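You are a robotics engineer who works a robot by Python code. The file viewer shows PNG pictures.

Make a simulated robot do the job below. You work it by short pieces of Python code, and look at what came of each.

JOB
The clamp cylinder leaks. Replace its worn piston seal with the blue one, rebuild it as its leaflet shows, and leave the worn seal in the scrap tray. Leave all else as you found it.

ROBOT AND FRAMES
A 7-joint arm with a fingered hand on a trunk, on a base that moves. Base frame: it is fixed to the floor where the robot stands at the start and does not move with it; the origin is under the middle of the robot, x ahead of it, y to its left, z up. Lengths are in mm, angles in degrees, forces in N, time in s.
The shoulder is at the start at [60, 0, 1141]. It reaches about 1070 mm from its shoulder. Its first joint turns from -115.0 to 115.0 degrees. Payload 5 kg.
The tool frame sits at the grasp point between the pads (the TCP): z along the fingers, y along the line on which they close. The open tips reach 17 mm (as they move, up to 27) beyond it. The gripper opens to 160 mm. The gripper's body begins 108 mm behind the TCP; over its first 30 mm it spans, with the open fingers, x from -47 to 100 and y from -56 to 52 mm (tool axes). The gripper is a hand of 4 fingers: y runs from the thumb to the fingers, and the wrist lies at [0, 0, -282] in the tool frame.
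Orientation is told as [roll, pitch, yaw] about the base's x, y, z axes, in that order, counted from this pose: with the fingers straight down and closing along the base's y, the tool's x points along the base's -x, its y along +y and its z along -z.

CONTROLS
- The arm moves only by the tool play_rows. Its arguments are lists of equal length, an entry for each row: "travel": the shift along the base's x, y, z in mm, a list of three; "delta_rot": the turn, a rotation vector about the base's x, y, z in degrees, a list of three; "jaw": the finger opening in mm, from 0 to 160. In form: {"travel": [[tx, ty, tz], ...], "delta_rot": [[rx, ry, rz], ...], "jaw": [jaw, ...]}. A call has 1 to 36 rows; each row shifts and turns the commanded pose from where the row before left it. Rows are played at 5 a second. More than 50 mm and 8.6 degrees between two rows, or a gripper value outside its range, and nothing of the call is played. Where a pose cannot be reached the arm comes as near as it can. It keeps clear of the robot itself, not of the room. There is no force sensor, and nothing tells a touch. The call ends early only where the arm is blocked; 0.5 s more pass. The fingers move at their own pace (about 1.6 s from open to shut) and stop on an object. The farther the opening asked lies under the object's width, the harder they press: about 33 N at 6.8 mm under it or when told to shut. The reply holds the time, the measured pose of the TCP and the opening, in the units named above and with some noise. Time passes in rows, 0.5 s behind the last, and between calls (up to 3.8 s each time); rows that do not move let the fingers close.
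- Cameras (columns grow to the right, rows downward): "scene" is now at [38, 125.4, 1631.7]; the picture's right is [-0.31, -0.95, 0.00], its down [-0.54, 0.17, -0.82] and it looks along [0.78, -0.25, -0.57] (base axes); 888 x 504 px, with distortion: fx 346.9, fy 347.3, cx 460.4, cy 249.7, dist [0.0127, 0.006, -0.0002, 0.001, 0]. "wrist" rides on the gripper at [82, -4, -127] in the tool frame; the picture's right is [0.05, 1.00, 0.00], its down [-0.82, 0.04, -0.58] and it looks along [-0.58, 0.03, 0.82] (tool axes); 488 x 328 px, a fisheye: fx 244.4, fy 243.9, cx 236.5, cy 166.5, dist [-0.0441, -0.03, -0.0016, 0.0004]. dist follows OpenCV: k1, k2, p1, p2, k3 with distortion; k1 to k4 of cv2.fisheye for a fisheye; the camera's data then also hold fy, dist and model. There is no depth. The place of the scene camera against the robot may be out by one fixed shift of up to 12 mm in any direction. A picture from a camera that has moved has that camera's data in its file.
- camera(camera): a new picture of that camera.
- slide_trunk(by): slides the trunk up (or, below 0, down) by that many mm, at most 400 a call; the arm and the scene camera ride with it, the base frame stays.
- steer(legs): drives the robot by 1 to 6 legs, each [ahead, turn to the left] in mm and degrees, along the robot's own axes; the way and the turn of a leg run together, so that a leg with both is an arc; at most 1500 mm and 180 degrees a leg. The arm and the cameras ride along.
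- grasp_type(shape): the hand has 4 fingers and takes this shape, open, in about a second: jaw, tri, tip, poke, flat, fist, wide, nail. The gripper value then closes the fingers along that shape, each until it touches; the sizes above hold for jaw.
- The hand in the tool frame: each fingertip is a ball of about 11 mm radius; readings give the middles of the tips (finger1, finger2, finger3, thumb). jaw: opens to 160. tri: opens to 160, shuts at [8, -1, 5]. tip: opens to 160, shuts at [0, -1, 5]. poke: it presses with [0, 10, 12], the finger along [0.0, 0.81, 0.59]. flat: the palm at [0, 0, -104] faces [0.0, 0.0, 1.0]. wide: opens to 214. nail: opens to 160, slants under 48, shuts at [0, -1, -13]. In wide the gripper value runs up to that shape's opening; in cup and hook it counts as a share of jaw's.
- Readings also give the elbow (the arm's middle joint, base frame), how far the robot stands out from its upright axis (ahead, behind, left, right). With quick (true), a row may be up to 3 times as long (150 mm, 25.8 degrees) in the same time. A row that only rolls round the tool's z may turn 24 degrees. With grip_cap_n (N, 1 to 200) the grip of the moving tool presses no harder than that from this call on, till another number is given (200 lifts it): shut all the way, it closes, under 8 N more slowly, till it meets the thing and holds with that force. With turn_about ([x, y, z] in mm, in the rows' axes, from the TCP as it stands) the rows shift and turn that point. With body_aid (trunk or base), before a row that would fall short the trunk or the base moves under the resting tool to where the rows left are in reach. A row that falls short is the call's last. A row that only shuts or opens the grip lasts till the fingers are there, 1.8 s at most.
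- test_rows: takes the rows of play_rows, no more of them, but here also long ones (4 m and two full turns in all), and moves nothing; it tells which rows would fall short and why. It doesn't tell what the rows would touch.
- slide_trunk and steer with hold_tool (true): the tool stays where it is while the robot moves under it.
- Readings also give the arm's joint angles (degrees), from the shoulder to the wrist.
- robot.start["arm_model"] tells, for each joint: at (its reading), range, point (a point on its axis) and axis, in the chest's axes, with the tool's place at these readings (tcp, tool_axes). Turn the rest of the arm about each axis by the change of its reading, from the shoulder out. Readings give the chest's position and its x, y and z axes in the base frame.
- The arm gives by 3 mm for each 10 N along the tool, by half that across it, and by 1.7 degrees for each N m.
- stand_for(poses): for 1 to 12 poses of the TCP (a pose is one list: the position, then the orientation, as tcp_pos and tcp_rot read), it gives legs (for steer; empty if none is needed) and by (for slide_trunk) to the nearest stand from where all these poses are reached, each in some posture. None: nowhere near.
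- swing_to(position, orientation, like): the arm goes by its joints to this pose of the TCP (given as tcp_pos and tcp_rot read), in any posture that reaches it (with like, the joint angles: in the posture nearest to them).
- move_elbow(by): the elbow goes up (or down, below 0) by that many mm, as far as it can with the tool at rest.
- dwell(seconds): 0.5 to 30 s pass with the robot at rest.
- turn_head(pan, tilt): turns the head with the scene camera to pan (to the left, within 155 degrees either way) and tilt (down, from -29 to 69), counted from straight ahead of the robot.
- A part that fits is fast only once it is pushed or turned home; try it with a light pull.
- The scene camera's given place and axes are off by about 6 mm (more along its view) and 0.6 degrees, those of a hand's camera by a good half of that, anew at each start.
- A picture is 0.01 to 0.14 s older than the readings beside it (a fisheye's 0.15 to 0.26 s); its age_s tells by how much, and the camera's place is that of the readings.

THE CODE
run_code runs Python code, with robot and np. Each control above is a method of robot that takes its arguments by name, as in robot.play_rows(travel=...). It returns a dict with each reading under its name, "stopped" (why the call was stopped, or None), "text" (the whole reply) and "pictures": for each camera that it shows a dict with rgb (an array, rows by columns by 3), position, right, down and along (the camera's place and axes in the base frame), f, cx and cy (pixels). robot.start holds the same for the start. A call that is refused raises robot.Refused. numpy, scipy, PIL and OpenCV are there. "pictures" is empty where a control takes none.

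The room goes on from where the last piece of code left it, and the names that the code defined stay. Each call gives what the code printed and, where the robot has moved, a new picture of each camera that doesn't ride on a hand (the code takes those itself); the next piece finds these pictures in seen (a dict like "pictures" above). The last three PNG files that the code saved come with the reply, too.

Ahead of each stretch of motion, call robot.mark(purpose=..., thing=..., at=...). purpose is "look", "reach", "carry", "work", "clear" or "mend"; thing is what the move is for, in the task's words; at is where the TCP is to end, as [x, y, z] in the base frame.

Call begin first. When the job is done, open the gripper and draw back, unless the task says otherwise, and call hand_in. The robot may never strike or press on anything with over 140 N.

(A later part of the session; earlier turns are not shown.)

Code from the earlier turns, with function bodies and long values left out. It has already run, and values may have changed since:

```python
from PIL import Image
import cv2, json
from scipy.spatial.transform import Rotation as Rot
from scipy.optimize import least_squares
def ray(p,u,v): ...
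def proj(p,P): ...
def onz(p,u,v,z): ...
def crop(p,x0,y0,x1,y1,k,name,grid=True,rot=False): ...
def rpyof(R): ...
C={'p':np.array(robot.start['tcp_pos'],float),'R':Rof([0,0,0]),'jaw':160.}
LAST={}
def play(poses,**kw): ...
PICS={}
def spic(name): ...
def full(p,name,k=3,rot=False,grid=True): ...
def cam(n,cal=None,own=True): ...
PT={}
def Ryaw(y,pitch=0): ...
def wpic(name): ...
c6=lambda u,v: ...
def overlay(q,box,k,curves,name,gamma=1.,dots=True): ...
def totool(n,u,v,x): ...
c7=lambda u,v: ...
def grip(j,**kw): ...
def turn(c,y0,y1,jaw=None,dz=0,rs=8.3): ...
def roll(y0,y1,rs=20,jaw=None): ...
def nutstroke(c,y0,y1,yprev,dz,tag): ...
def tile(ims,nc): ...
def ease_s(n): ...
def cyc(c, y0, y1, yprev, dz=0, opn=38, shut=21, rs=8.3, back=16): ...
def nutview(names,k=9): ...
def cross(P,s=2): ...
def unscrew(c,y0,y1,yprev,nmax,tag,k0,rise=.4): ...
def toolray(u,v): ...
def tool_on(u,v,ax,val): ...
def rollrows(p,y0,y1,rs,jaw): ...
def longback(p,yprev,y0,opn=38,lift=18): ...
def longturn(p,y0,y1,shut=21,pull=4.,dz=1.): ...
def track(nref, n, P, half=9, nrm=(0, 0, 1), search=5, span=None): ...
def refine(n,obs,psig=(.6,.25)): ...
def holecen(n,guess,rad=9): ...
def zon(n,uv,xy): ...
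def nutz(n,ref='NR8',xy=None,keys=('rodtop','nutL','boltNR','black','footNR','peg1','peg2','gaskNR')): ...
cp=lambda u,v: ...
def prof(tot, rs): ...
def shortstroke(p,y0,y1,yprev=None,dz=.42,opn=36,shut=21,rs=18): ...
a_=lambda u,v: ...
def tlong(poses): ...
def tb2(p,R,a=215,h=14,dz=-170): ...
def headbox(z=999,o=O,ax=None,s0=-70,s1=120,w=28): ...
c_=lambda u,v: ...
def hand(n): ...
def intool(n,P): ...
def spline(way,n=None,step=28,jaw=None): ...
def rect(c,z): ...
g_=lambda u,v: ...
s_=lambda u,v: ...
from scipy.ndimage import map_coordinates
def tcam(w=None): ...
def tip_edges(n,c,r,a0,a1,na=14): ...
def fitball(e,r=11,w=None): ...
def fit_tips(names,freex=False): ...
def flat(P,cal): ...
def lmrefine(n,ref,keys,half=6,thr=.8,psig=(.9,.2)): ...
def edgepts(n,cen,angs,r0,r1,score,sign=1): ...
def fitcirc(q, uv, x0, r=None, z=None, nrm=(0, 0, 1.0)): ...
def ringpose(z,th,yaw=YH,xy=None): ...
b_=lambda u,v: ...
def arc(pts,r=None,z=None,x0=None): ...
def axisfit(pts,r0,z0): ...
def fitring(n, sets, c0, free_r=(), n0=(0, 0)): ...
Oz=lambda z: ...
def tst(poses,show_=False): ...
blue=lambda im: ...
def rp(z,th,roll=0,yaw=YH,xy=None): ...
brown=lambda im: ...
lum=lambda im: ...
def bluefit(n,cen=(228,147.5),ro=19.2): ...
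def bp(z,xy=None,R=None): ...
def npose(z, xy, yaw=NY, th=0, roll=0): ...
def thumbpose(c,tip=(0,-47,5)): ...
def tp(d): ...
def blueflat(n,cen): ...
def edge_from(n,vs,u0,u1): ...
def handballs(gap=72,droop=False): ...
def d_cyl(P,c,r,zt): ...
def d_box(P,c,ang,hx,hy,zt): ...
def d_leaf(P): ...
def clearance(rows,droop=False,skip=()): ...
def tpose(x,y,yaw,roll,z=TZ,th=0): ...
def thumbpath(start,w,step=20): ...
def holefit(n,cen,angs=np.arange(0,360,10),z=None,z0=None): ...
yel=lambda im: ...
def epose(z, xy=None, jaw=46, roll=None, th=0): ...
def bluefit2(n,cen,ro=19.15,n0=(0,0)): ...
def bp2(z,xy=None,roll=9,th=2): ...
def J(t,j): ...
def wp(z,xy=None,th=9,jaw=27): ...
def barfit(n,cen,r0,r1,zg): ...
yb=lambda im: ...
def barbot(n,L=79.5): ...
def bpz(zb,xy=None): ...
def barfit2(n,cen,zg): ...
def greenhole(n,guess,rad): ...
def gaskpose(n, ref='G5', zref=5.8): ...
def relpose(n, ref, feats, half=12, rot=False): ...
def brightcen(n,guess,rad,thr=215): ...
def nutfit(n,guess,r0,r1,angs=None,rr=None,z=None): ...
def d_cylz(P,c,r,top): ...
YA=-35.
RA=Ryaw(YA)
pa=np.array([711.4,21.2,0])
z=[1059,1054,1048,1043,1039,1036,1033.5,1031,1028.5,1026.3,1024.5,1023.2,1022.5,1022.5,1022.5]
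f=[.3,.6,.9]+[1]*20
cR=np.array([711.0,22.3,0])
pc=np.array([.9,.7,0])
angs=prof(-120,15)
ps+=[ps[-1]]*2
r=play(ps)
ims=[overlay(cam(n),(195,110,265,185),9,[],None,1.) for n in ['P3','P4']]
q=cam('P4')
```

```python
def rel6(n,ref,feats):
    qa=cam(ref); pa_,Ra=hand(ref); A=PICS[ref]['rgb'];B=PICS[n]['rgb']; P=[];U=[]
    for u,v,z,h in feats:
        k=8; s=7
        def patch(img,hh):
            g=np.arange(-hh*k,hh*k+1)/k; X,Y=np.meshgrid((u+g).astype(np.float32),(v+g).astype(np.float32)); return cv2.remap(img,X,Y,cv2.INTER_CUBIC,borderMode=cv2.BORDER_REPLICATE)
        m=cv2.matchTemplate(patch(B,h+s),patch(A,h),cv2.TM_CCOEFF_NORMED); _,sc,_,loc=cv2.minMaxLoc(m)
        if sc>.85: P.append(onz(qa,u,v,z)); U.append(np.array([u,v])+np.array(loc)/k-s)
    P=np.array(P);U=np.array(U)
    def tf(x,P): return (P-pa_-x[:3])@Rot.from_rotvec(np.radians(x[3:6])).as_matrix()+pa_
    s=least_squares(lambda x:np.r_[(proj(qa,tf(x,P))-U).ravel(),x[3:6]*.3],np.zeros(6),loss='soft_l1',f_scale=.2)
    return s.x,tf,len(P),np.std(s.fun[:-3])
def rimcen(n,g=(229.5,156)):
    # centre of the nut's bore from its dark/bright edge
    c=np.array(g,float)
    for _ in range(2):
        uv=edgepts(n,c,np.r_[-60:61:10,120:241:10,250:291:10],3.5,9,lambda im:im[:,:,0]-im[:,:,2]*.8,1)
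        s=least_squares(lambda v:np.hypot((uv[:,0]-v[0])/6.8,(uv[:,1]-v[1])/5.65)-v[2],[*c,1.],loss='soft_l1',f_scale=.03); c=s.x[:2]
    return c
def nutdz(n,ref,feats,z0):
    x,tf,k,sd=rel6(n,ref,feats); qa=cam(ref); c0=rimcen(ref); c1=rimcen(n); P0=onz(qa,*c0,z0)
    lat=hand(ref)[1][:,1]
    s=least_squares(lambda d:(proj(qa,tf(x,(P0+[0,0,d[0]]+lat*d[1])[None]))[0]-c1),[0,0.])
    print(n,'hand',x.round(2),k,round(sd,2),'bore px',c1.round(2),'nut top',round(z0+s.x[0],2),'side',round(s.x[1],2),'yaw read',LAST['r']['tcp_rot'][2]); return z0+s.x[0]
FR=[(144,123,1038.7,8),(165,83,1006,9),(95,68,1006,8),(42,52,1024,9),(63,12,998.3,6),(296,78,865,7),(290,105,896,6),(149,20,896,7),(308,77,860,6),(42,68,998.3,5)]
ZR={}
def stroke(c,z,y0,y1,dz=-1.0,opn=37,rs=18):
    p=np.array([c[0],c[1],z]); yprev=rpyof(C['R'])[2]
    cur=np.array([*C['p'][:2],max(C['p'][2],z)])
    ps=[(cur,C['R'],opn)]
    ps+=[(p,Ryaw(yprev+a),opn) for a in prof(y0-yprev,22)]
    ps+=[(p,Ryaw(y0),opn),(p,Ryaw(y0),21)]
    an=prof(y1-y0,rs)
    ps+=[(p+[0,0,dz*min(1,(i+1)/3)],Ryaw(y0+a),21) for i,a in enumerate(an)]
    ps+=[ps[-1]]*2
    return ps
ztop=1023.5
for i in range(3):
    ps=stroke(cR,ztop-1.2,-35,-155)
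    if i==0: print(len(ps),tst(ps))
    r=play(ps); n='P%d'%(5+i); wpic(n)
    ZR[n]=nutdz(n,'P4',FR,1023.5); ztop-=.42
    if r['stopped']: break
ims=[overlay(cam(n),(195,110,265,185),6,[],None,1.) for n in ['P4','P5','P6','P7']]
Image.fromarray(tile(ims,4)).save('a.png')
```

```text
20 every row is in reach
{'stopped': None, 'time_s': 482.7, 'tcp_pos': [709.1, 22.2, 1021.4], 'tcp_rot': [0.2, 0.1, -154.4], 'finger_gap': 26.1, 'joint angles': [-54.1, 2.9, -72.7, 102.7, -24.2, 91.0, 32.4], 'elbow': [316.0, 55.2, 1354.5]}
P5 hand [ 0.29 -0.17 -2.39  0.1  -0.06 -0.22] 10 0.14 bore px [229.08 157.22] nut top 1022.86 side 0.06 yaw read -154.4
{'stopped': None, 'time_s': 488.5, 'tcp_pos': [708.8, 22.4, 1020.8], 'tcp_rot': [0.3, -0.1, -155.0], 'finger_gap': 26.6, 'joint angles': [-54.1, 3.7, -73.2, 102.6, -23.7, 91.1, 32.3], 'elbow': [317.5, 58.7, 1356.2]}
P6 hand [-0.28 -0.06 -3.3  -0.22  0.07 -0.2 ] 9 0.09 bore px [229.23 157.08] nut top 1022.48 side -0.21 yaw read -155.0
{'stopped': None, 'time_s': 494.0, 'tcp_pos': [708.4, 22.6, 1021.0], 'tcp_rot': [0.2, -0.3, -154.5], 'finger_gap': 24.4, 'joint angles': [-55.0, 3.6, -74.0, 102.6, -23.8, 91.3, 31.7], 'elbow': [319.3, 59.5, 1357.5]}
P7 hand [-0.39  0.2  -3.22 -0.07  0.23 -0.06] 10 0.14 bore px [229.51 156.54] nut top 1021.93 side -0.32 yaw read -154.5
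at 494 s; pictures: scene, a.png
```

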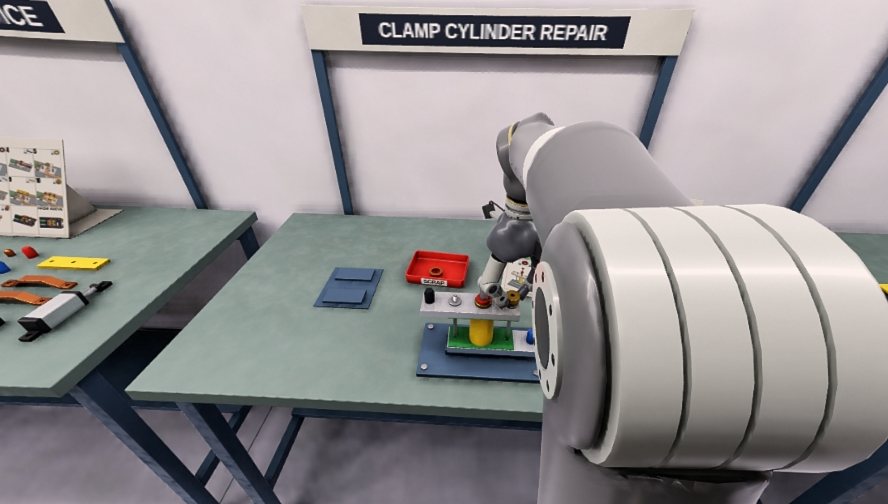

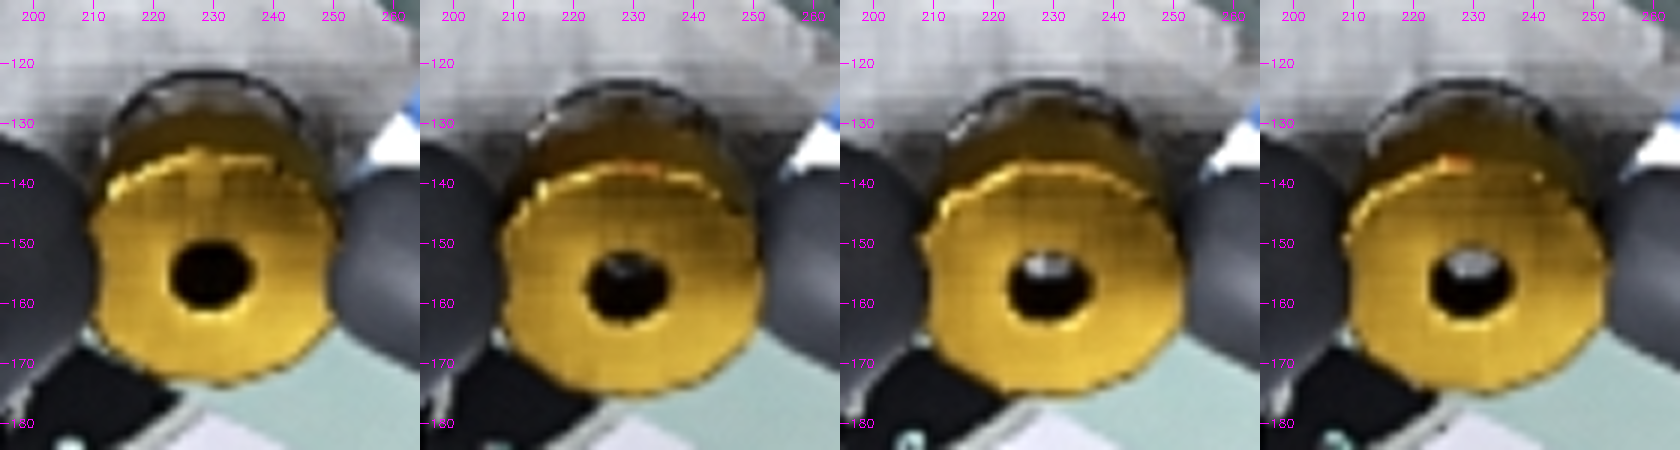

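```python
ztop=1022.0; names=[]
for i in range(6):
    z=max(ztop-1.3,1017.4)
    ps=stroke(cR,z,-35,-155,dz=-.5)
    r=play(ps); n='P%d'%(8+i); wpic(n); names.append(n)
    zz=nutdz(n,'P4',FR,1023.5); ZR[n]=zz
    lag=r['tcp_rot'][2]+155
    if r['stopped'] or lag>1.4 or zz>ztop+.15: break
    ztop-=.43
ims=[overlay(cam(n),(195,110,265,185),6,[],None,1.) for n in names]
Image.fromarray(tile(ims,3)).save('a.png')
```

```text
{'stopped': None, 'time_s': 499.7, 'tcp_pos': [708.8, 22.6, 1019.3], 'tcp_rot': [0.3, 0.0, -154.9], 'finger_gap': 27.4, 'joint angles': [-53.1, 2.9, -71.6, 102.9, -24.4, 90.7, 33.1], 'elbow': [317.2, 55.3, 1356.5]}
P8 hand [-0.43 -0.21 -4.25 -0.03  0.   -0.37] 10 0.2 bore px [229.64 156.78] nut top 1021.51 side 0.12 yaw read -154.9
{'stopped': None, 'time_s': 505.4, 'tcp_pos': [709.3, 22.3, 1019.2], 'tcp_rot': [0.3, 0.1, -154.8], 'finger_gap': 24.7, 'joint angles': [-51.6, 2.8, -70.0, 102.9, -24.4, 90.6, 33.1], 'elbow': [316.9, 56.0, 1361.3]}
P9 hand [ 0.   -0.76 -4.18  0.04  0.03 -0.25] 10 0.22 bore px [228.63 156.52] nut top 1021.08 side 0.18 yaw read -154.8
{'stopped': None, 'time_s': 511.2, 'tcp_pos': [709.0, 22.8, 1019.0], 'tcp_rot': [0.3, -0.3, -154.3], 'finger_gap': 24.7, 'joint angles': [-50.9, 3.2, -69.5, 102.8, -24.3, 91.0, 32.3], 'elbow': [321.6, 55.8, 1356.9]}
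P10 hand [-0.3  -0.11 -4.49 -0.1   0.23  0.09] 10 0.24 bore px [229.59 156.57] nut top 1020.74 side 0.05 yaw read -154.3
{'stopped': None, 'time_s': 516.9, 'tcp_pos': [709.1, 21.0, 1019.0], 'tcp_rot': [0.4, -0.1, -154.2], 'finger_gap': 27.0, 'joint angles': [-53.7, 3.2, -72.3, 103.0, -24.1, 90.6, 32.3], 'elbow': [318.5, 57.9, 1357.0]}
P11 hand [-0.42 -0.17 -5.15 -0.21 -0.04  0.11] 9 0.23 bore px [229.18 156.65] nut top 1020.43 side -0.21 yaw read -154.2
{'stopped': None, 'time_s': 522.6, 'tcp_pos': [709.4, 22.1, 1018.7], 'tcp_rot': [0.2, -0.1, -154.4], 'finger_gap': 25.2, 'joint angles': [-50.9, 2.9, -69.4, 103.0, -24.2, 90.5, 32.7], 'elbow': [321.3, 57.0, 1359.8]}
P12 hand [-0.23 -0.3  -5.91  0.    0.1  -0.31] 9 0.16 bore px [228.81 156.81] nut top 1019.68 side -0.23 yaw read -154.4
{'stopped': None, 'time_s': 528.4, 'tcp_pos': [709.5, 22.1, 1018.2], 'tcp_rot': [0.2, -0.2, -154.5], 'finger_gap': 25.3, 'joint angles': [-49.4, 3.1, -67.9, 103.0, -24.2, 90.5, 32.8], 'elbow': [320.8, 57.0, 1356.3]}
P13 hand [-0.37 -0.19 -6.53 -0.07 -0.04 -0.34] 9 0.13 bore px [228.8  156.78] nut top 1019.16 side -0.4 yaw read -154.5
at 528 s; pictures: scene, a.png
```

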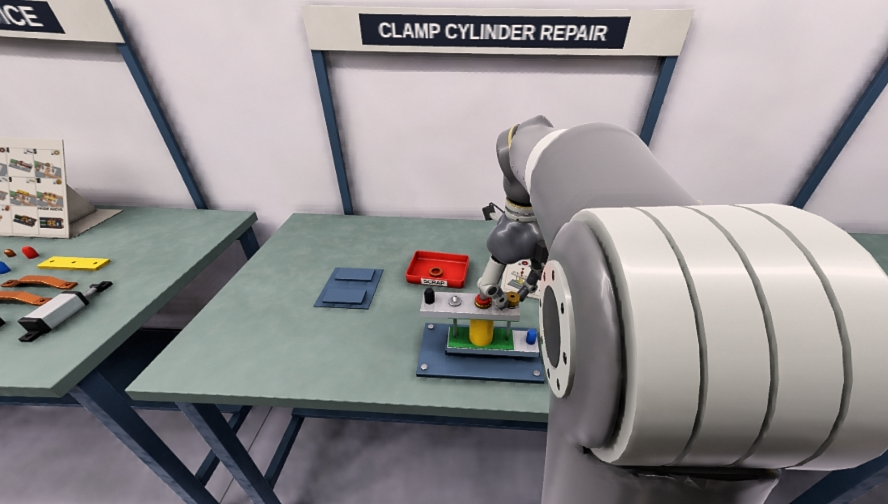

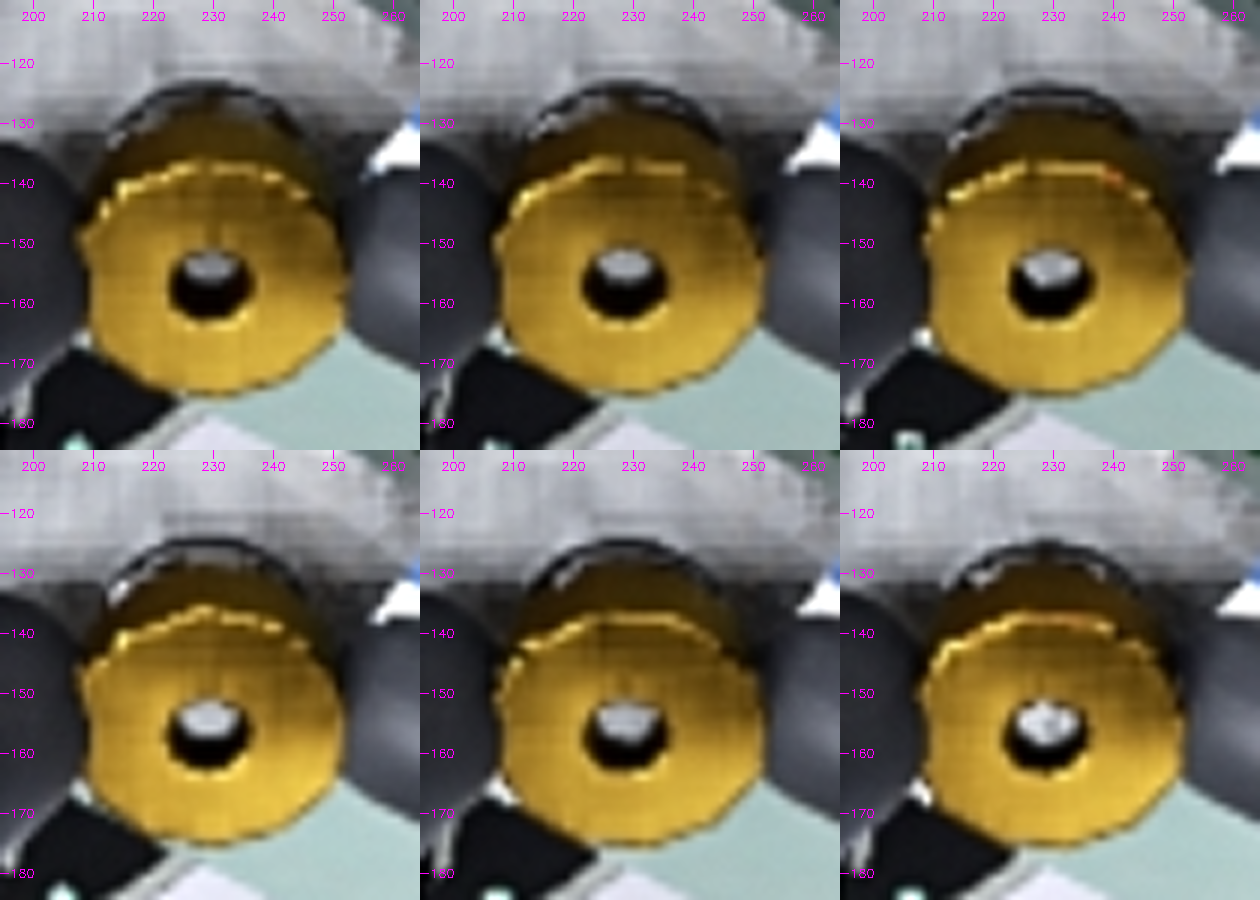

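```python
ztop=1019.2; names=['P13']
for i in range(2):
    ps=stroke(cR,1017.7-.3*i,-35,-155,dz=-.3)
    r=play(ps); n='P%d'%(14+i); wpic(n); names.append(n)
    zz=nutdz(n,'P4',FR,1023.5); ZR[n]=zz
    lag=r['tcp_rot'][2]+155
    if r['stopped'] or lag>1.2 or zz>ztop+.0: break
    ztop-=.43
ims=[overlay(cam(n),(195,110,265,185),8,[],None,1.) for n in names]
Image.fromarray(tile(ims,3)).save('a.png')
```

```text
{'stopped': None, 'time_s': 534.3, 'tcp_pos': [709.7, 22.3, 1016.2], 'tcp_rot': [0.1, 0.0, -154.3], 'finger_gap': 26.1, 'joint angles': [-50.7, 3.2, -69.5, 103.2, -23.7, 90.3, 32.4], 'elbow': [320.2, 56.7, 1355.5]}
P14 hand [-0.17 -0.31 -7.16 -0.22  0.06  0.31] 9 0.17 bore px [228.78 157.08] nut top 1018.67 side -0.22 yaw read -154.3
{'stopped': None, 'time_s': 540.3, 'tcp_pos': [709.3, 22.1, 1016.1], 'tcp_rot': [0.4, 0.2, -154.2], 'finger_gap': 25.1, 'joint angles': [-51.8, 2.7, -70.2, 103.4, -24.1, 89.8, 32.9], 'elbow': [321.9, 55.7, 1354.8]}
P15 hand [-0.66 -0.32 -7.52 -0.11 -0.24 -0.17] 9 0.15 bore px [228.8  156.54] nut top 1018.41 side -0.42 yaw read -154.2
at 540 s; pictures: scene, a.png
```

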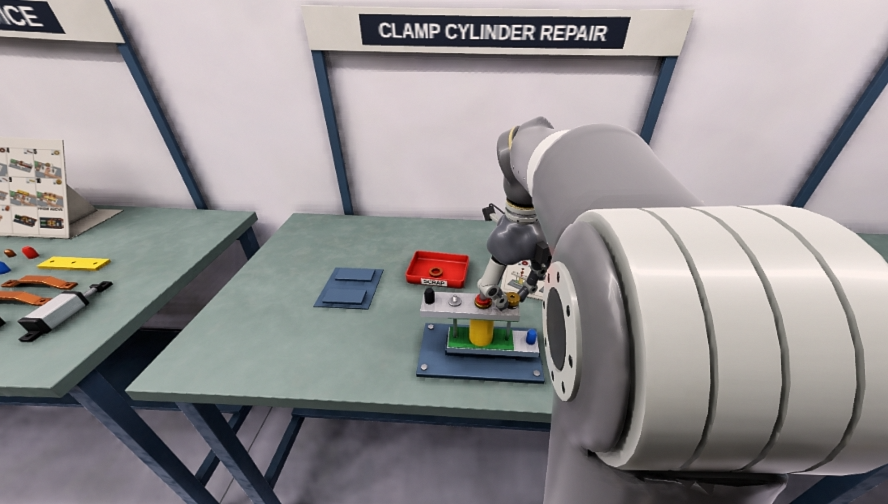

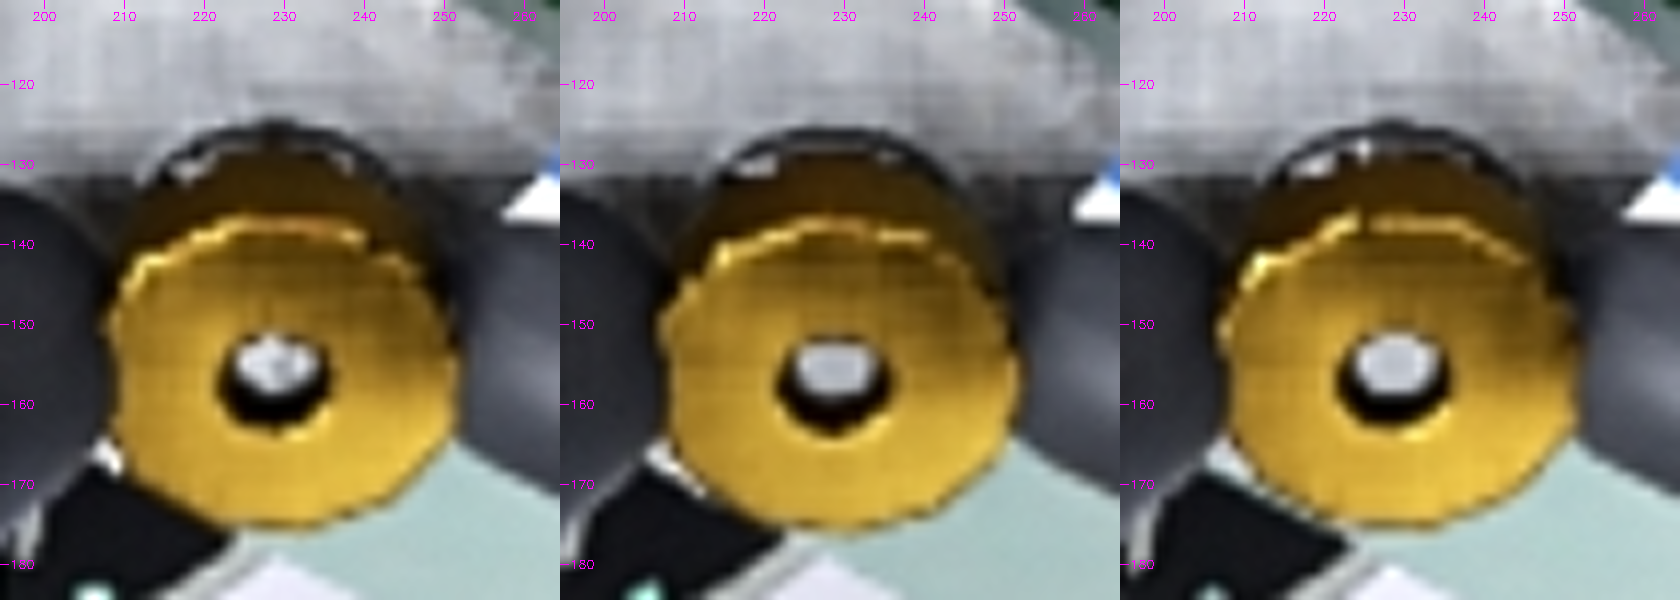

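```python
def polyr(n,z=-1.2):
    c=rimcen(n); Pc=tool_on(*c,2,z); q=cam(n); p,R=hand(n); img=PICS[n]['rgb'].astype(float); g=(img[:,:,0]+img[:,:,1])/2-img[:,:,2]
    th=np.radians(np.r_[115:246:1.5]); rr=[]
    for t in th:
        s=np.arange(11.5,17,.05); P=Pc+np.outer(s,[np.cos(t),np.sin(t),0]); uv=proj(q,p+P@R.T)
        v=map_coordinates(g,[uv[:,1],uv[:,0]],order=3); hi=np.median(v[:20]); lo=np.median(v[-20:]); k=np.where(v<(hi+lo)/2)[0]; rr.append(s[k[0]] if len(k) else np.nan)
    return th,np.array(rr)
def polyphase(n,N=12,pr=False):
    th,rr=polyr(n); m=np.isfinite(rr); th,rr=th[m],rr[m]
    out=[]
    for NN in ([N] if not pr else range(8,20)):
        A=np.c_[np.ones_like(th),np.cos(th),np.sin(th),np.cos(2*th),np.cos(NN*th),np.sin(NN*th)]; x=np.linalg.lstsq(A,rr,rcond=None)[0]
        out.append((NN,round(float(np.hypot(x[4],x[5])),2),round(float(np.degrees(np.arctan2(x[5],x[4]))/NN),1)))
    return out
for n in ['P1','P2','P3','P4','P9','P12']: print(n,[(a,b) for a,b,c in polyphase(n,pr=True)])
for n in ['P%d'%i for i in range(1,16)]: print(n,polyphase(n))
spic('SP15')
ims=[overlay(PICS[n],(410,275,530,330),8,[],None,1.) for n in ['SP2','SP15']]
Image.fromarray(np.vstack(ims)).save('a.png')
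for n in ['SP2','SP4','SP15']: print(n,PICS[n]['position'].round(1))
ims=[overlay(cam(n),(20,0,200,140),5,[],None,1.5) for n in ['P4','P15']]
Image.fromarray(tile(ims,2)).save('b.png')
```

```text
P1 [(8, 0.01), (9, 0.05), (10, 0.07), (11, 0.1), (12, 0.14), (13, 0.12), (14, 0.06), (15, 0.03), (16, 0.05), (17, 0.02), (18, 0.02), (19, 0.04)]
P2 [(8, 0.03), (9, 0.05), (10, 0.08), (11, 0.12), (12, 0.13), (13, 0.1), (14, 0.03), (15, 0.03), (16, 0.04), (17, 0.02), (18, 0.03), (19, 0.03)]
P3 [(8, 0.04), (9, 0.04), (10, 0.07), (11, 0.11), (12, 0.13), (13, 0.11), (14, 0.06), (15, 0.04), (16, 0.02), (17, 0.03), (18, 0.04), (19, 0.04)]
P4 [(8, 0.04), (9, 0.06), (10, 0.1), (11, 0.13), (12, 0.15), (13, 0.12), (14, 0.06), (15, 0.02), (16, 0.04), (17, 0.03), (18, 0.02), (19, 0.02)]
P9 [(8, 0.06), (9, 0.03), (10, 0.05), (11, 0.1), (12, 0.16), (13, 0.15), (14, 0.1), (15, 0.02), (16, 0.04), (17, 0.04), (18, 0.0), (19, 0.02)]
P12 [(8, 0.1), (9, 0.08), (10, 0.05), (11, 0.09), (12, 0.14), (13, 0.15), (14, 0.11), (15, 0.04), (16, 0.03), (17, 0.04), (18, 0.01), (19, 0.02)]
P1 [(12, 0.14, -10.7)]
P2 [(12, 0.13, -10.4)]
P3 [(12, 0.13, -10.4)]
P4 [(12, 0.15, -11.3)]
P5 [(12, 0.15, -6.5)]
P6 [(12, 0.16, -12.2)]
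P7 [(12, 0.15, -12.3)]
P8 [(12, 0.17, -6.6)]
P9 [(12, 0.16, -12.2)]
P10 [(12, 0.14, -10.4)]
P11 [(12, 0.16, -5.7)]
P12 [(12, 0.14, -12.2)]
P13 [(12, 0.17, -11.6)]
P14 [(12, 0.15, -5.7)]
P15 [(12, 0.13, -13.2)]
SP2 [ 219.8  157.  1461.7]
SP4 [ 219.6  157.4 1462.1]
SP15 [ 219.6  157.  1462.6]
at 540 s; pictures: a.png, b.png
```

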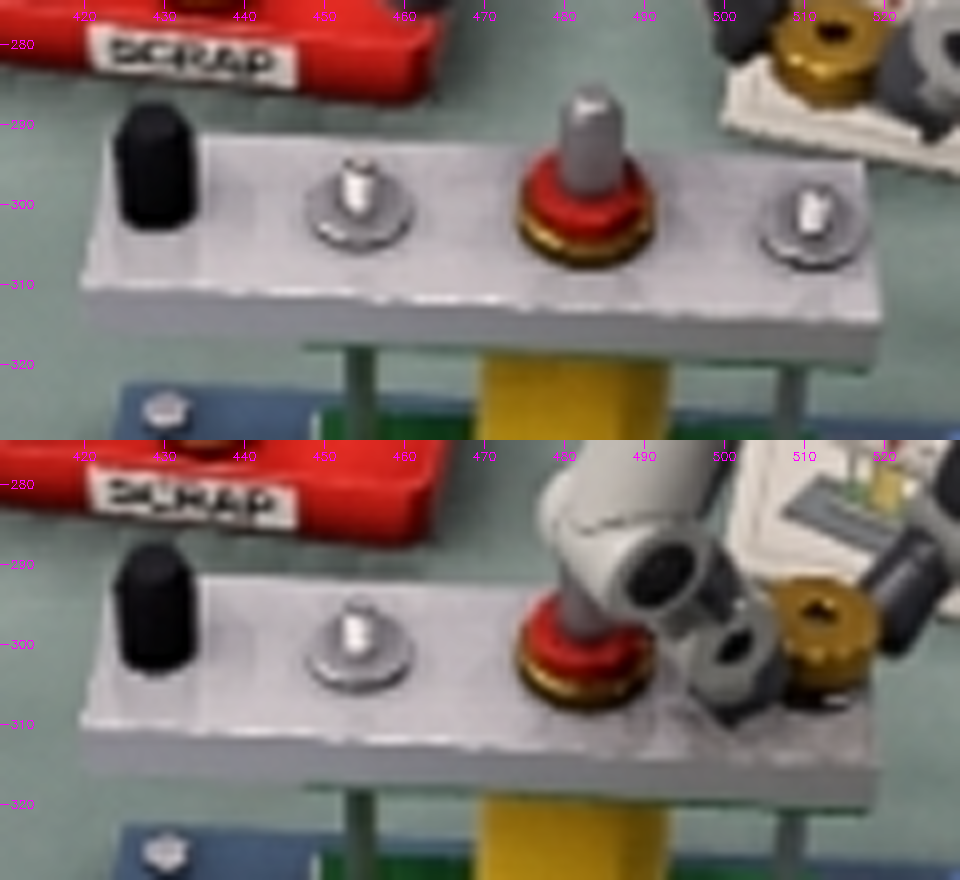

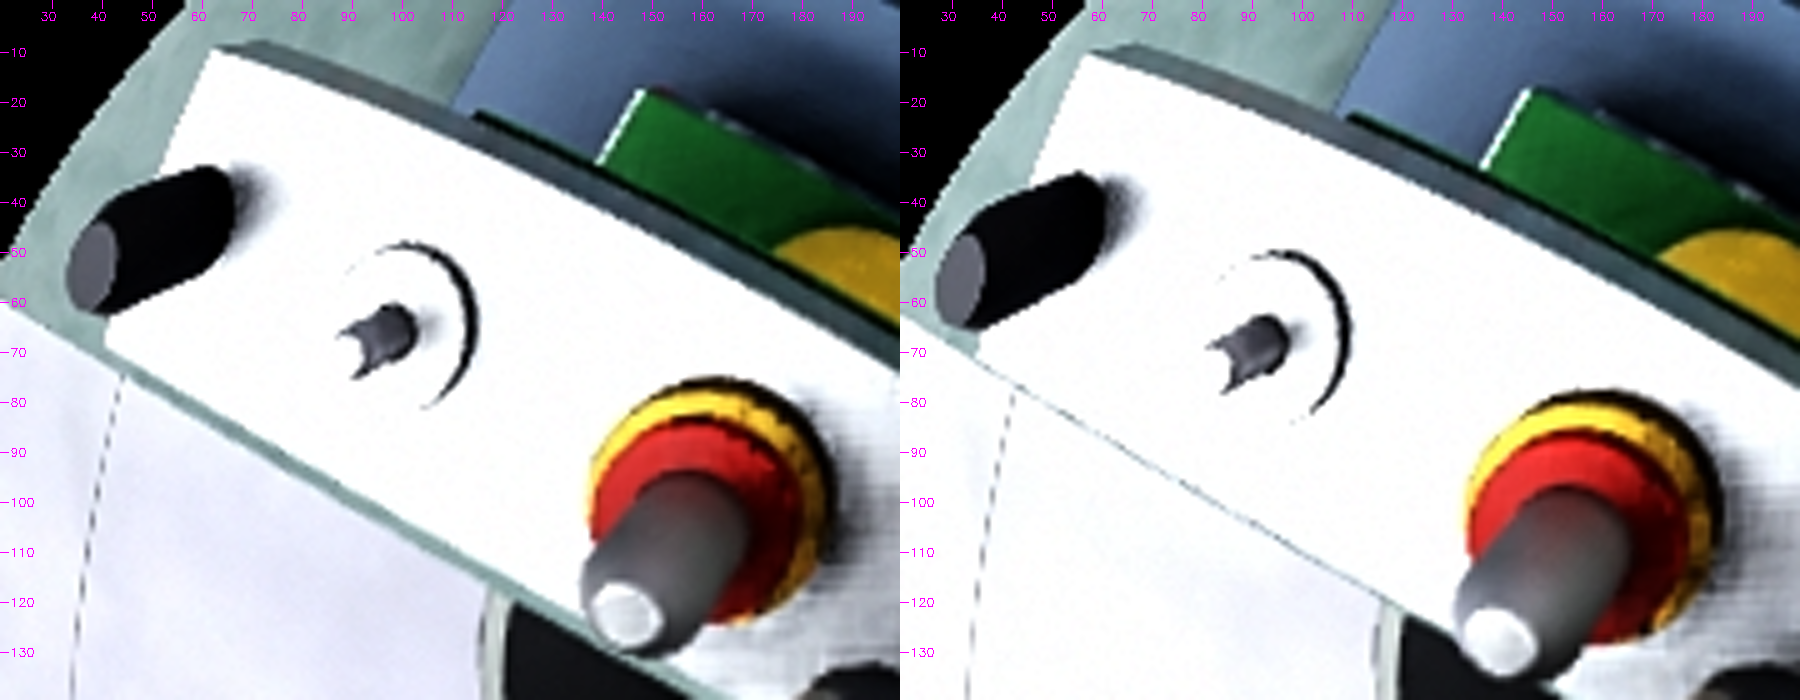

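```python
def regrip(c,z,y0,opn=37):
    p=np.array([c[0],c[1],z]); yprev=rpyof(C['R'])[2]
    cur=np.array([*C['p'][:2],max(C['p'][2],z)])
    ps=[(cur,C['R'],opn)]+[(p,Ryaw(yprev+a),opn) for a in prof(y0-yprev,22)]
    return ps+[(p,Ryaw(y0),opn),(p,Ryaw(y0),21)]
def part(y1,rs=15,dz=0,still=2):
    y0=rpyof(C['R'])[2]; p=C['p']+[0,0,dz]; ps=[(p,Ryaw(y0+a),21) for a in prof(y1-y0,rs)]; return ps+[ps[-1]]*still
ps=regrip(cR,1017.2,-35); ps+=[ps[-1]]*2
r=play(ps); wpic('P16a'); print(polyphase('P16a'),r['tcp_rot'])
r=play(part(-80)); wpic('P16b'); print(polyphase('P16b'),r['tcp_rot'])
ims=[overlay(cam(n),(195,110,265,185),8,[],None,1.) for n in ['P15','P16a','P16b']]
Image.fromarray(tile(ims,3)).save('a.png')
```

```text
{'stopped': None, 'time_s': 545.0, 'tcp_pos': [709.5, 22.5, 1016.2], 'tcp_rot': [0.2, 0.2, -34.4], 'finger_gap': 25.5, 'joint angles': [-41.5, 2.2, -59.6, 103.2, -24.5, 90.3, -86.8], 'elbow': [321.1, 49.9, 1357.7]}
[(12, 0.09, -13.9)] [0.2, 0.2, -34.4]
{'stopped': None, 'time_s': 546.6, 'tcp_pos': [709.6, 22.6, 1016.4], 'tcp_rot': [0.0, 0.0, -79.1], 'finger_gap': 25.6, 'joint angles': [-41.6, 2.2, -59.5, 103.2, -24.8, 90.2, -41.8], 'elbow': [319.1, 52.5, 1357.5]}
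[(12, 0.14, -12.9)] [0.0, 0.0, -79.1]
at 547 s; pictures: scene, a.png
```

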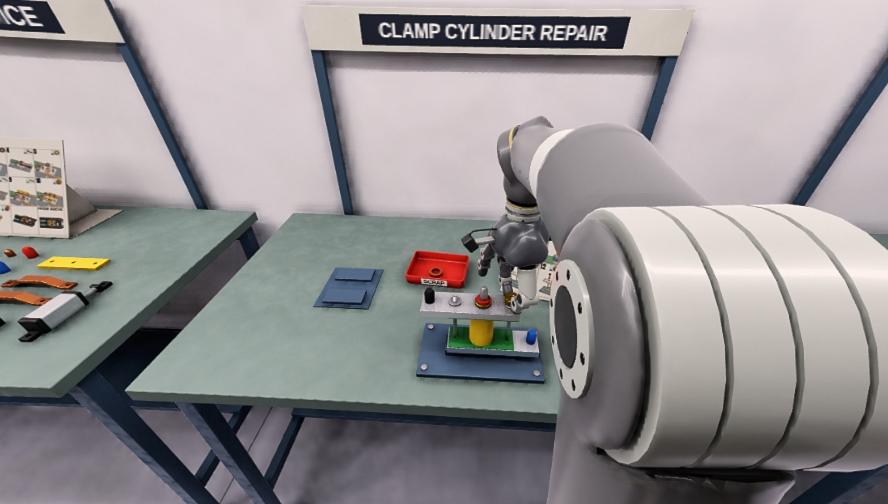

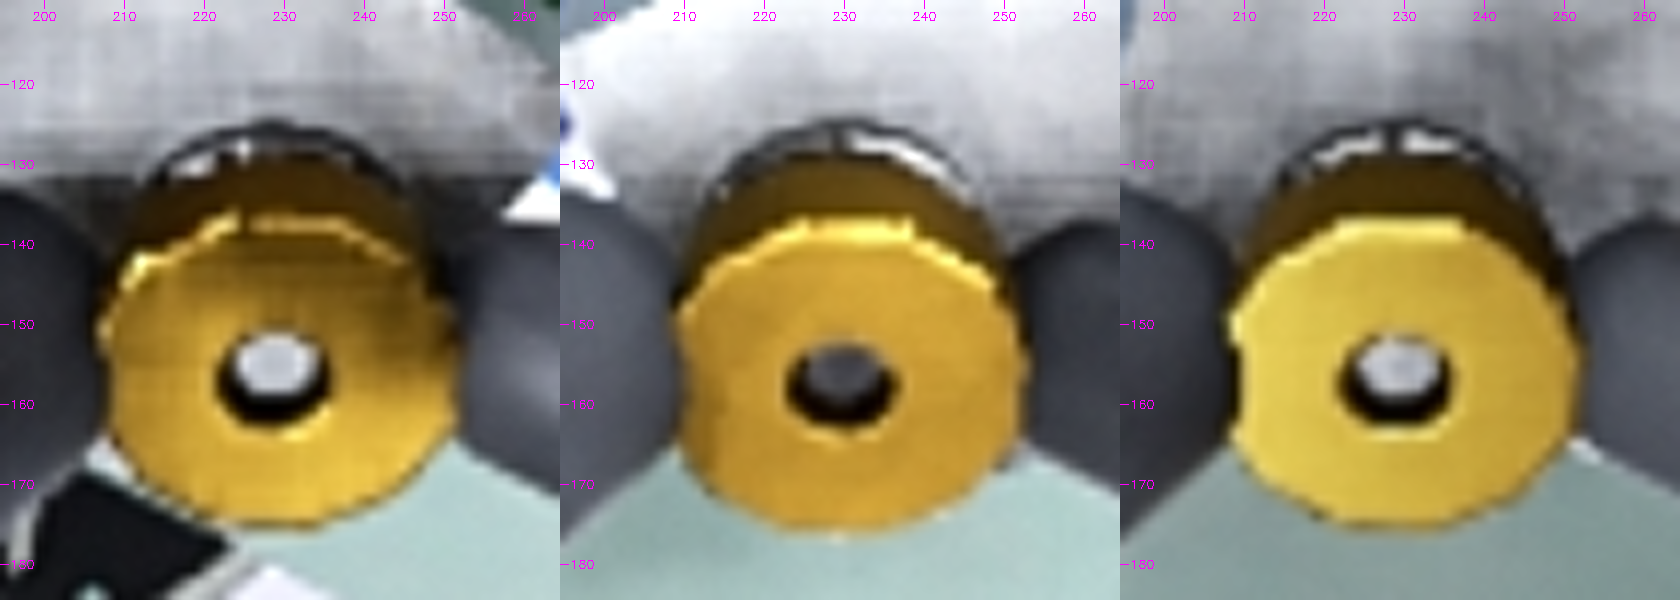

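```python
r=play(part(-155,dz=-.1)); wpic('P16'); print(polyphase('P16'),r['tcp_rot'])
nutdz('P16','P4',FR,1023.5); spic('SP16')
ims=[overlay(cam(n),(195,110,265,185),8,[],None,1.) for n in ['P15','P16b','P16']]
Image.fromarray(tile(ims,3)).save('a.png')
ims=[overlay(PICS[n],(410,275,530,330),8,[],None,1.) for n in ['SP2','SP16']]
Image.fromarray(np.vstack(ims)).save('b.png')
```

```text
{'stopped': None, 'time_s': 548.3, 'tcp_pos': [709.7, 22.6, 1015.9], 'tcp_rot': [0.2, -0.1, -154.4], 'finger_gap': 25.4, 'joint angles': [-41.6, 2.3, -59.5, 103.2, -24.7, 90.1, 33.5], 'elbow': [322.0, 50.5, 1356.6]}
[(12, 0.14, -12.9)] [0.2, -0.1, -154.4]
P16 hand [-0.64  0.48 -8.42 -0.13 -0.24 -0.18] 9 0.37 bore px [229.16 156.97] nut top 1017.42 side -0.9 yaw read -154.4
at 548 s; pictures: scene, a.png, b.png
```

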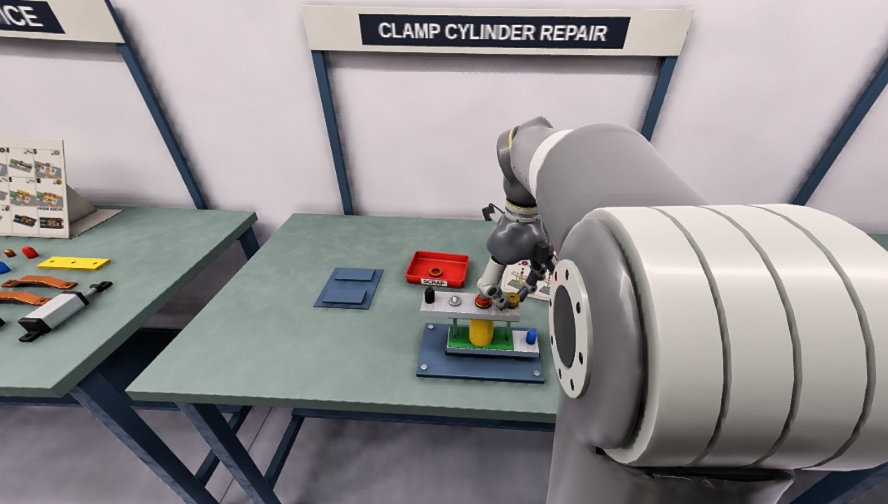

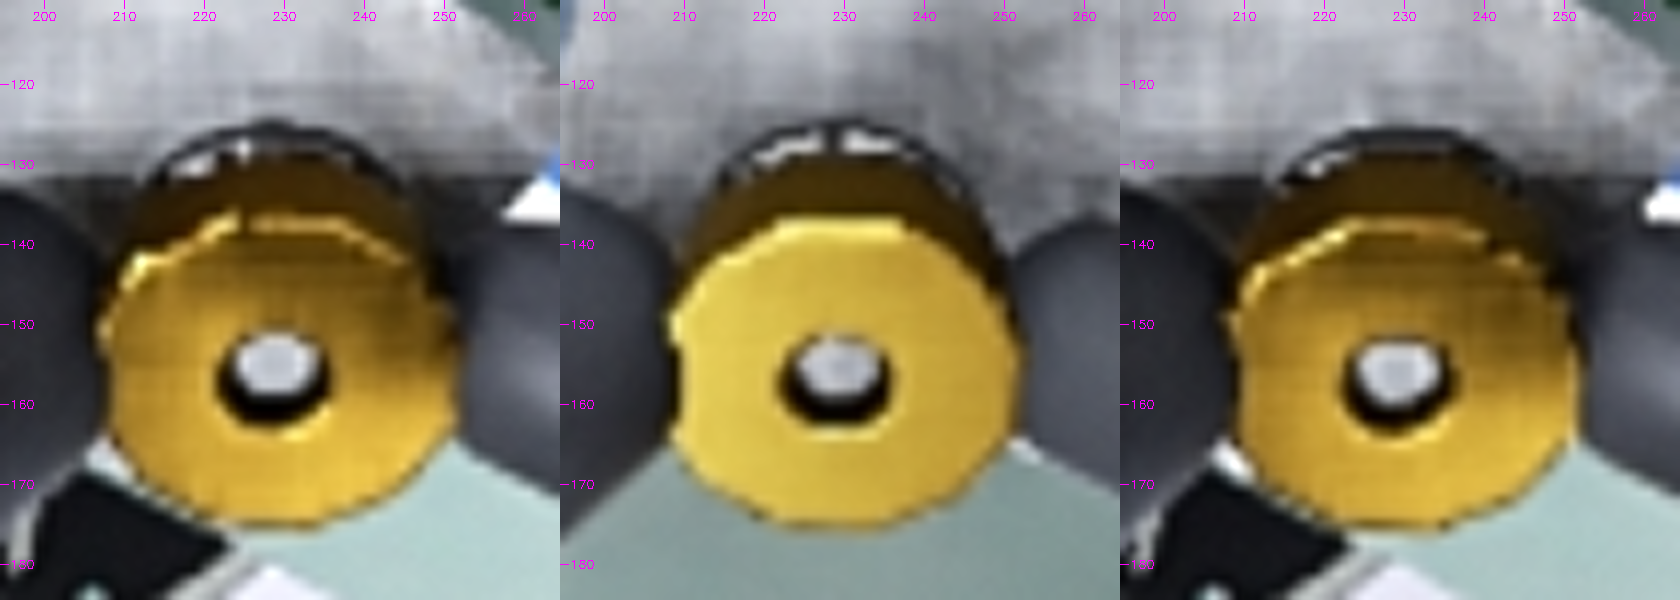

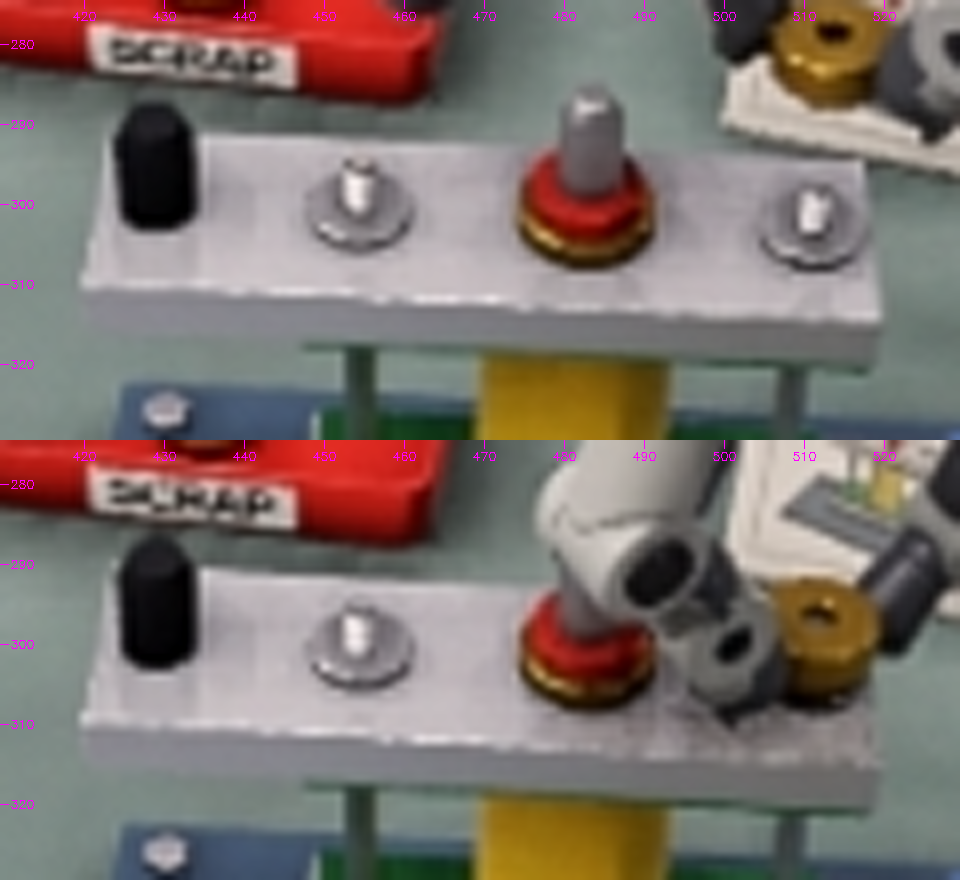

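```python
def shift2(a,b,u,v,hx,hy):
    A=PICS[a]['rgb'];B=PICS[b]['rgb'];k=16;s=2
    def patch(img,hx,hy):
        X,Y=np.meshgrid((u+np.arange(-hx*k,hx*k+1)/k).astype(np.float32),(v+np.arange(-hy*k,hy*k+1)/k).astype(np.float32)); return cv2.remap(img,X,Y,cv2.INTER_LANCZOS4)
    m=cv2.matchTemplate(patch(B,hx+s,hy+s),patch(A,hx,hy),cv2.TM_CCOEFF_NORMED); _,sc,_,loc=cv2.minMaxLoc(m); return (np.array(loc)/k-s).round(2)
F={'cap':(429,295,8,10),'washL':(454,303,8,4),'bushLow':(481,305,6,3),'headL':(424,312,6,6),'headMid':(470,314,12,5),'headR':(514,317,7,5),'bolt':(430,326,6,5),'tray':(435,277,16,8),'blue':(530,337,7,9),'foot':(452,347,8,7),'barrel':(481,338,14,8)}
for b in ['SP3','SP4','SP15','SP16']:
    print(b,{k:shift2('SP2',b,*f).tolist() for k,f in F.items()})
q=PICS['SP2']; print('px per mm up',(proj(q,PT['black']+[0,0,1])-proj(q,PT['black'])).round(3))
FIX=[(296,78,865,7),(290,105,896,6),(149,20,896,7),(308,77,860,6),(255,82,896,6),(272,122,924,5)]
def leafz(n,u,v):
    o,d=ray(cam(n),u,v); nn=np.array([-.935*.895,.355*.895,.446]); t=((np.array([912.4,1.9,851])-o)@nn)/(d@nn); return (o+t*d)[2]
FIX+=[(u,v,leafz('P4',u,v),9) for u,v in [(388,45),(415,95),(425,48),(432,122),(440,100),(408,12)]]
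for n in ['P12','P13','P14','P15','P16']:
    x,tf,k,sd=rel6(n,'P4',FIX); qa=cam('P4'); out=[]
    for (u,v,z,h) in [(42,52,1024,9),(63,12,998.3,6),(108,58,1000,8),(165,83,1006,9),(144,123,1038.7,8)]:
        P0=onz(qa,u,v,z); A=PICS['P4']['rgb'];B=PICS[n]['rgb']
        k_=8;s=8
        def patch(img,hh):
            g=np.arange(-hh*k_,hh*k_+1)/k_; X,Y=np.meshgrid((u+g).astype(np.float32),(v+g).astype(np.float32)); return cv2.remap(img,X,Y,cv2.INTER_CUBIC,borderMode=cv2.BORDER_REPLICATE)
        m=cv2.matchTemplate(patch(B,h+s),patch(A,h),cv2.TM_CCOEFF_NORMED); _,sc,_,loc=cv2.minMaxLoc(m); uv=np.array([u,v])+np.array(loc)/k_-s
        out.append((uv-proj(qa,tf(x,P0[None]))[0]).round(2).tolist())
    print(n,x.round(2),k,round(sd,2),out)
print([(proj(qa,onz(qa,u,v,z)+[0,0,1])[0]-[u,v]).round(2).tolist() for (u,v,z,h) in [(42,52,1024,9),(63,12,998.3,6),(108,58,1000,8),(165,83,1006,9),(144,123,1038.7,8)]])
```

```text
SP3 {'cap': [0.06, 0.0], 'washL': [0.12, -0.06], 'bushLow': [0.06, 0.0], 'headL': [0.06, -0.12], 'headMid': [1.69, 0.06], 'headR': [0.38, 0.12], 'bolt': [0.12, -0.06], 'tray': [0.06, 0.0], 'blue': [0.0, -0.06], 'foot': [0.12, 0.06], 'barrel': [0.06, -0.06]}
SP4 {'cap': [-0.06, 0.19], 'washL': [-0.12, 0.06], 'bushLow': [-0.38, 0.06], 'headL': [-0.06, 0.0], 'headMid': [-2.0, 0.0], 'headR': [-0.44, 0.19], 'bolt': [0.0, 0.0], 'tray': [-0.06, 0.12], 'blue': [-0.19, 0.12], 'foot': [-0.12, 0.0], 'barrel': [-0.12, 0.06]}
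SP15 {'cap': [0.0, 0.19], 'washL': [-0.12, 0.25], 'bushLow': [-0.12, 0.31], 'headL': [0.0, 0.06], 'headMid': [-1.75, 0.12], 'headR': [-0.31, 0.38], 'bolt': [0.12, 0.19], 'tray': [0.0, 0.19], 'blue': [-0.12, 0.31], 'foot': [-0.06, 0.19], 'barrel': [-0.19, 0.19]}
SP16 {'cap': [0.19, -0.25], 'washL': [0.06, 0.0], 'bushLow': [0.0, 0.12], 'headL': [-0.06, -0.31], 'headMid': [-1.44, 0.0], 'headR': [-0.31, 0.44], 'bolt': [0.06, 0.19], 'tray': [-0.06, 0.19], 'blue': [-0.12, 0.25], 'foot': [-0.06, 0.19], 'barrel': [-0.19, 0.12]}
px per mm up [[-0.026 -0.398]]
P12 [-0.17 -0.32 -6.01 -0.03  0.15 -0.23] 12 0.1 [[0.05, 0.26], [0.04, 0.2], [-0.08, 0.18], [-0.17, 0.02], [0.4, -0.44]]
P13 [ 0.22  0.06 -6.71 -0.21  0.22 -0.21] 12 0.12 [[0.35, -0.51], [0.46, -0.52], [0.15, -0.49], [-0.2, -0.87], [0.14, -1.54]]
P14 [-0.2  -0.23 -7.4  -0.31  0.06  0.43] 12 0.11 [[0.11, 0.47], [0.17, 0.24], [0.04, 0.33], [-0.5, 0.01], [0.21, -0.4]]
P15 [-0.4  -0.31 -7.49 -0.17 -0.12 -0.01] 12 0.09 [[0.04, 0.4], [-0.12, 0.17], [0.01, 0.24], [-0.21, -0.18], [0.32, -0.67]]
P16 [-0.17  0.01 -7.84 -0.    0.01  0.1 ] 12 0.09 [[-0.75, 1.55], [-1.02, 0.67], [0.11, 0.81], [0.39, 0.22], [0.59, -0.44]]
[[-0.79, 0.37], [-0.67, 0.15], [-0.64, 0.29], [-0.4, 0.43], [-0.57, 0.8]]
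at 548 s; pictures: none, as the robot has not moved
```

```python
robot.mark(purpose='mend',thing='right brass nut',at=[711.0,22.3,1017.2])
r=play(part(-105,dz=.1)); wpic('P17'); spic('SP17'); print(polyphase('P17'),r['tcp_rot'])
for b in ['SP15','SP16','SP17']:
    print(b,{k:shift2('SP2',b,*f).tolist() for k,f in F.items()})
ims=[overlay(PICS[n],(410,275,530,330),8,[],None,1.) for n in ['SP2','SP17']]
Image.fromarray(np.vstack(ims)).save('b.png')
```

```text
{'stopped': None, 'time_s': 549.9, 'tcp_pos': [709.7, 22.7, 1016.3], 'tcp_rot': [0.3, -0.2, -104.2], 'finger_gap': 25.3, 'joint angles': [-38.4, 1.7, -55.8, 103.4, -25.3, 89.8, -15.7], 'elbow': [318.3, 47.7, 1358.5]}
[(12, 0.12, -13.4)] [0.3, -0.2, -104.2]
SP15 {'cap': [0.0, 0.19], 'washL': [-0.12, 0.25], 'bushLow': [-0.12, 0.31], 'headL': [0.0, 0.06], 'headMid': [-1.75, 0.12], 'headR': [-0.31, 0.38], 'bolt': [0.12, 0.19], 'tray': [0.0, 0.19], 'blue': [-0.12, 0.31], 'foot': [-0.06, 0.19], 'barrel': [-0.19, 0.19]}
SP16 {'cap': [0.19, -0.25], 'washL': [0.06, 0.0], 'bushLow': [0.0, 0.12], 'headL': [-0.06, -0.31], 'headMid': [-1.44, 0.0], 'headR': [-0.31, 0.44], 'bolt': [0.06, 0.19], 'tray': [-0.06, 0.19], 'blue': [-0.12, 0.25], 'foot': [-0.06, 0.19], 'barrel': [-0.19, 0.12]}
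SP17 {'cap': [0.06, 0.0], 'washL': [0.0, 0.12], 'bushLow': [-0.06, 0.31], 'headL': [0.0, -0.06], 'headMid': [-2.0, 0.06], 'headR': [-0.69, 1.62], 'bolt': [0.12, 0.19], 'tray': [0.0, 0.19], 'blue': [-0.06, 0.25], 'foot': [-0.06, 0.25], 'barrel': [-0.19, 0.19]}
at 550 s; pictures: scene, b.png
```

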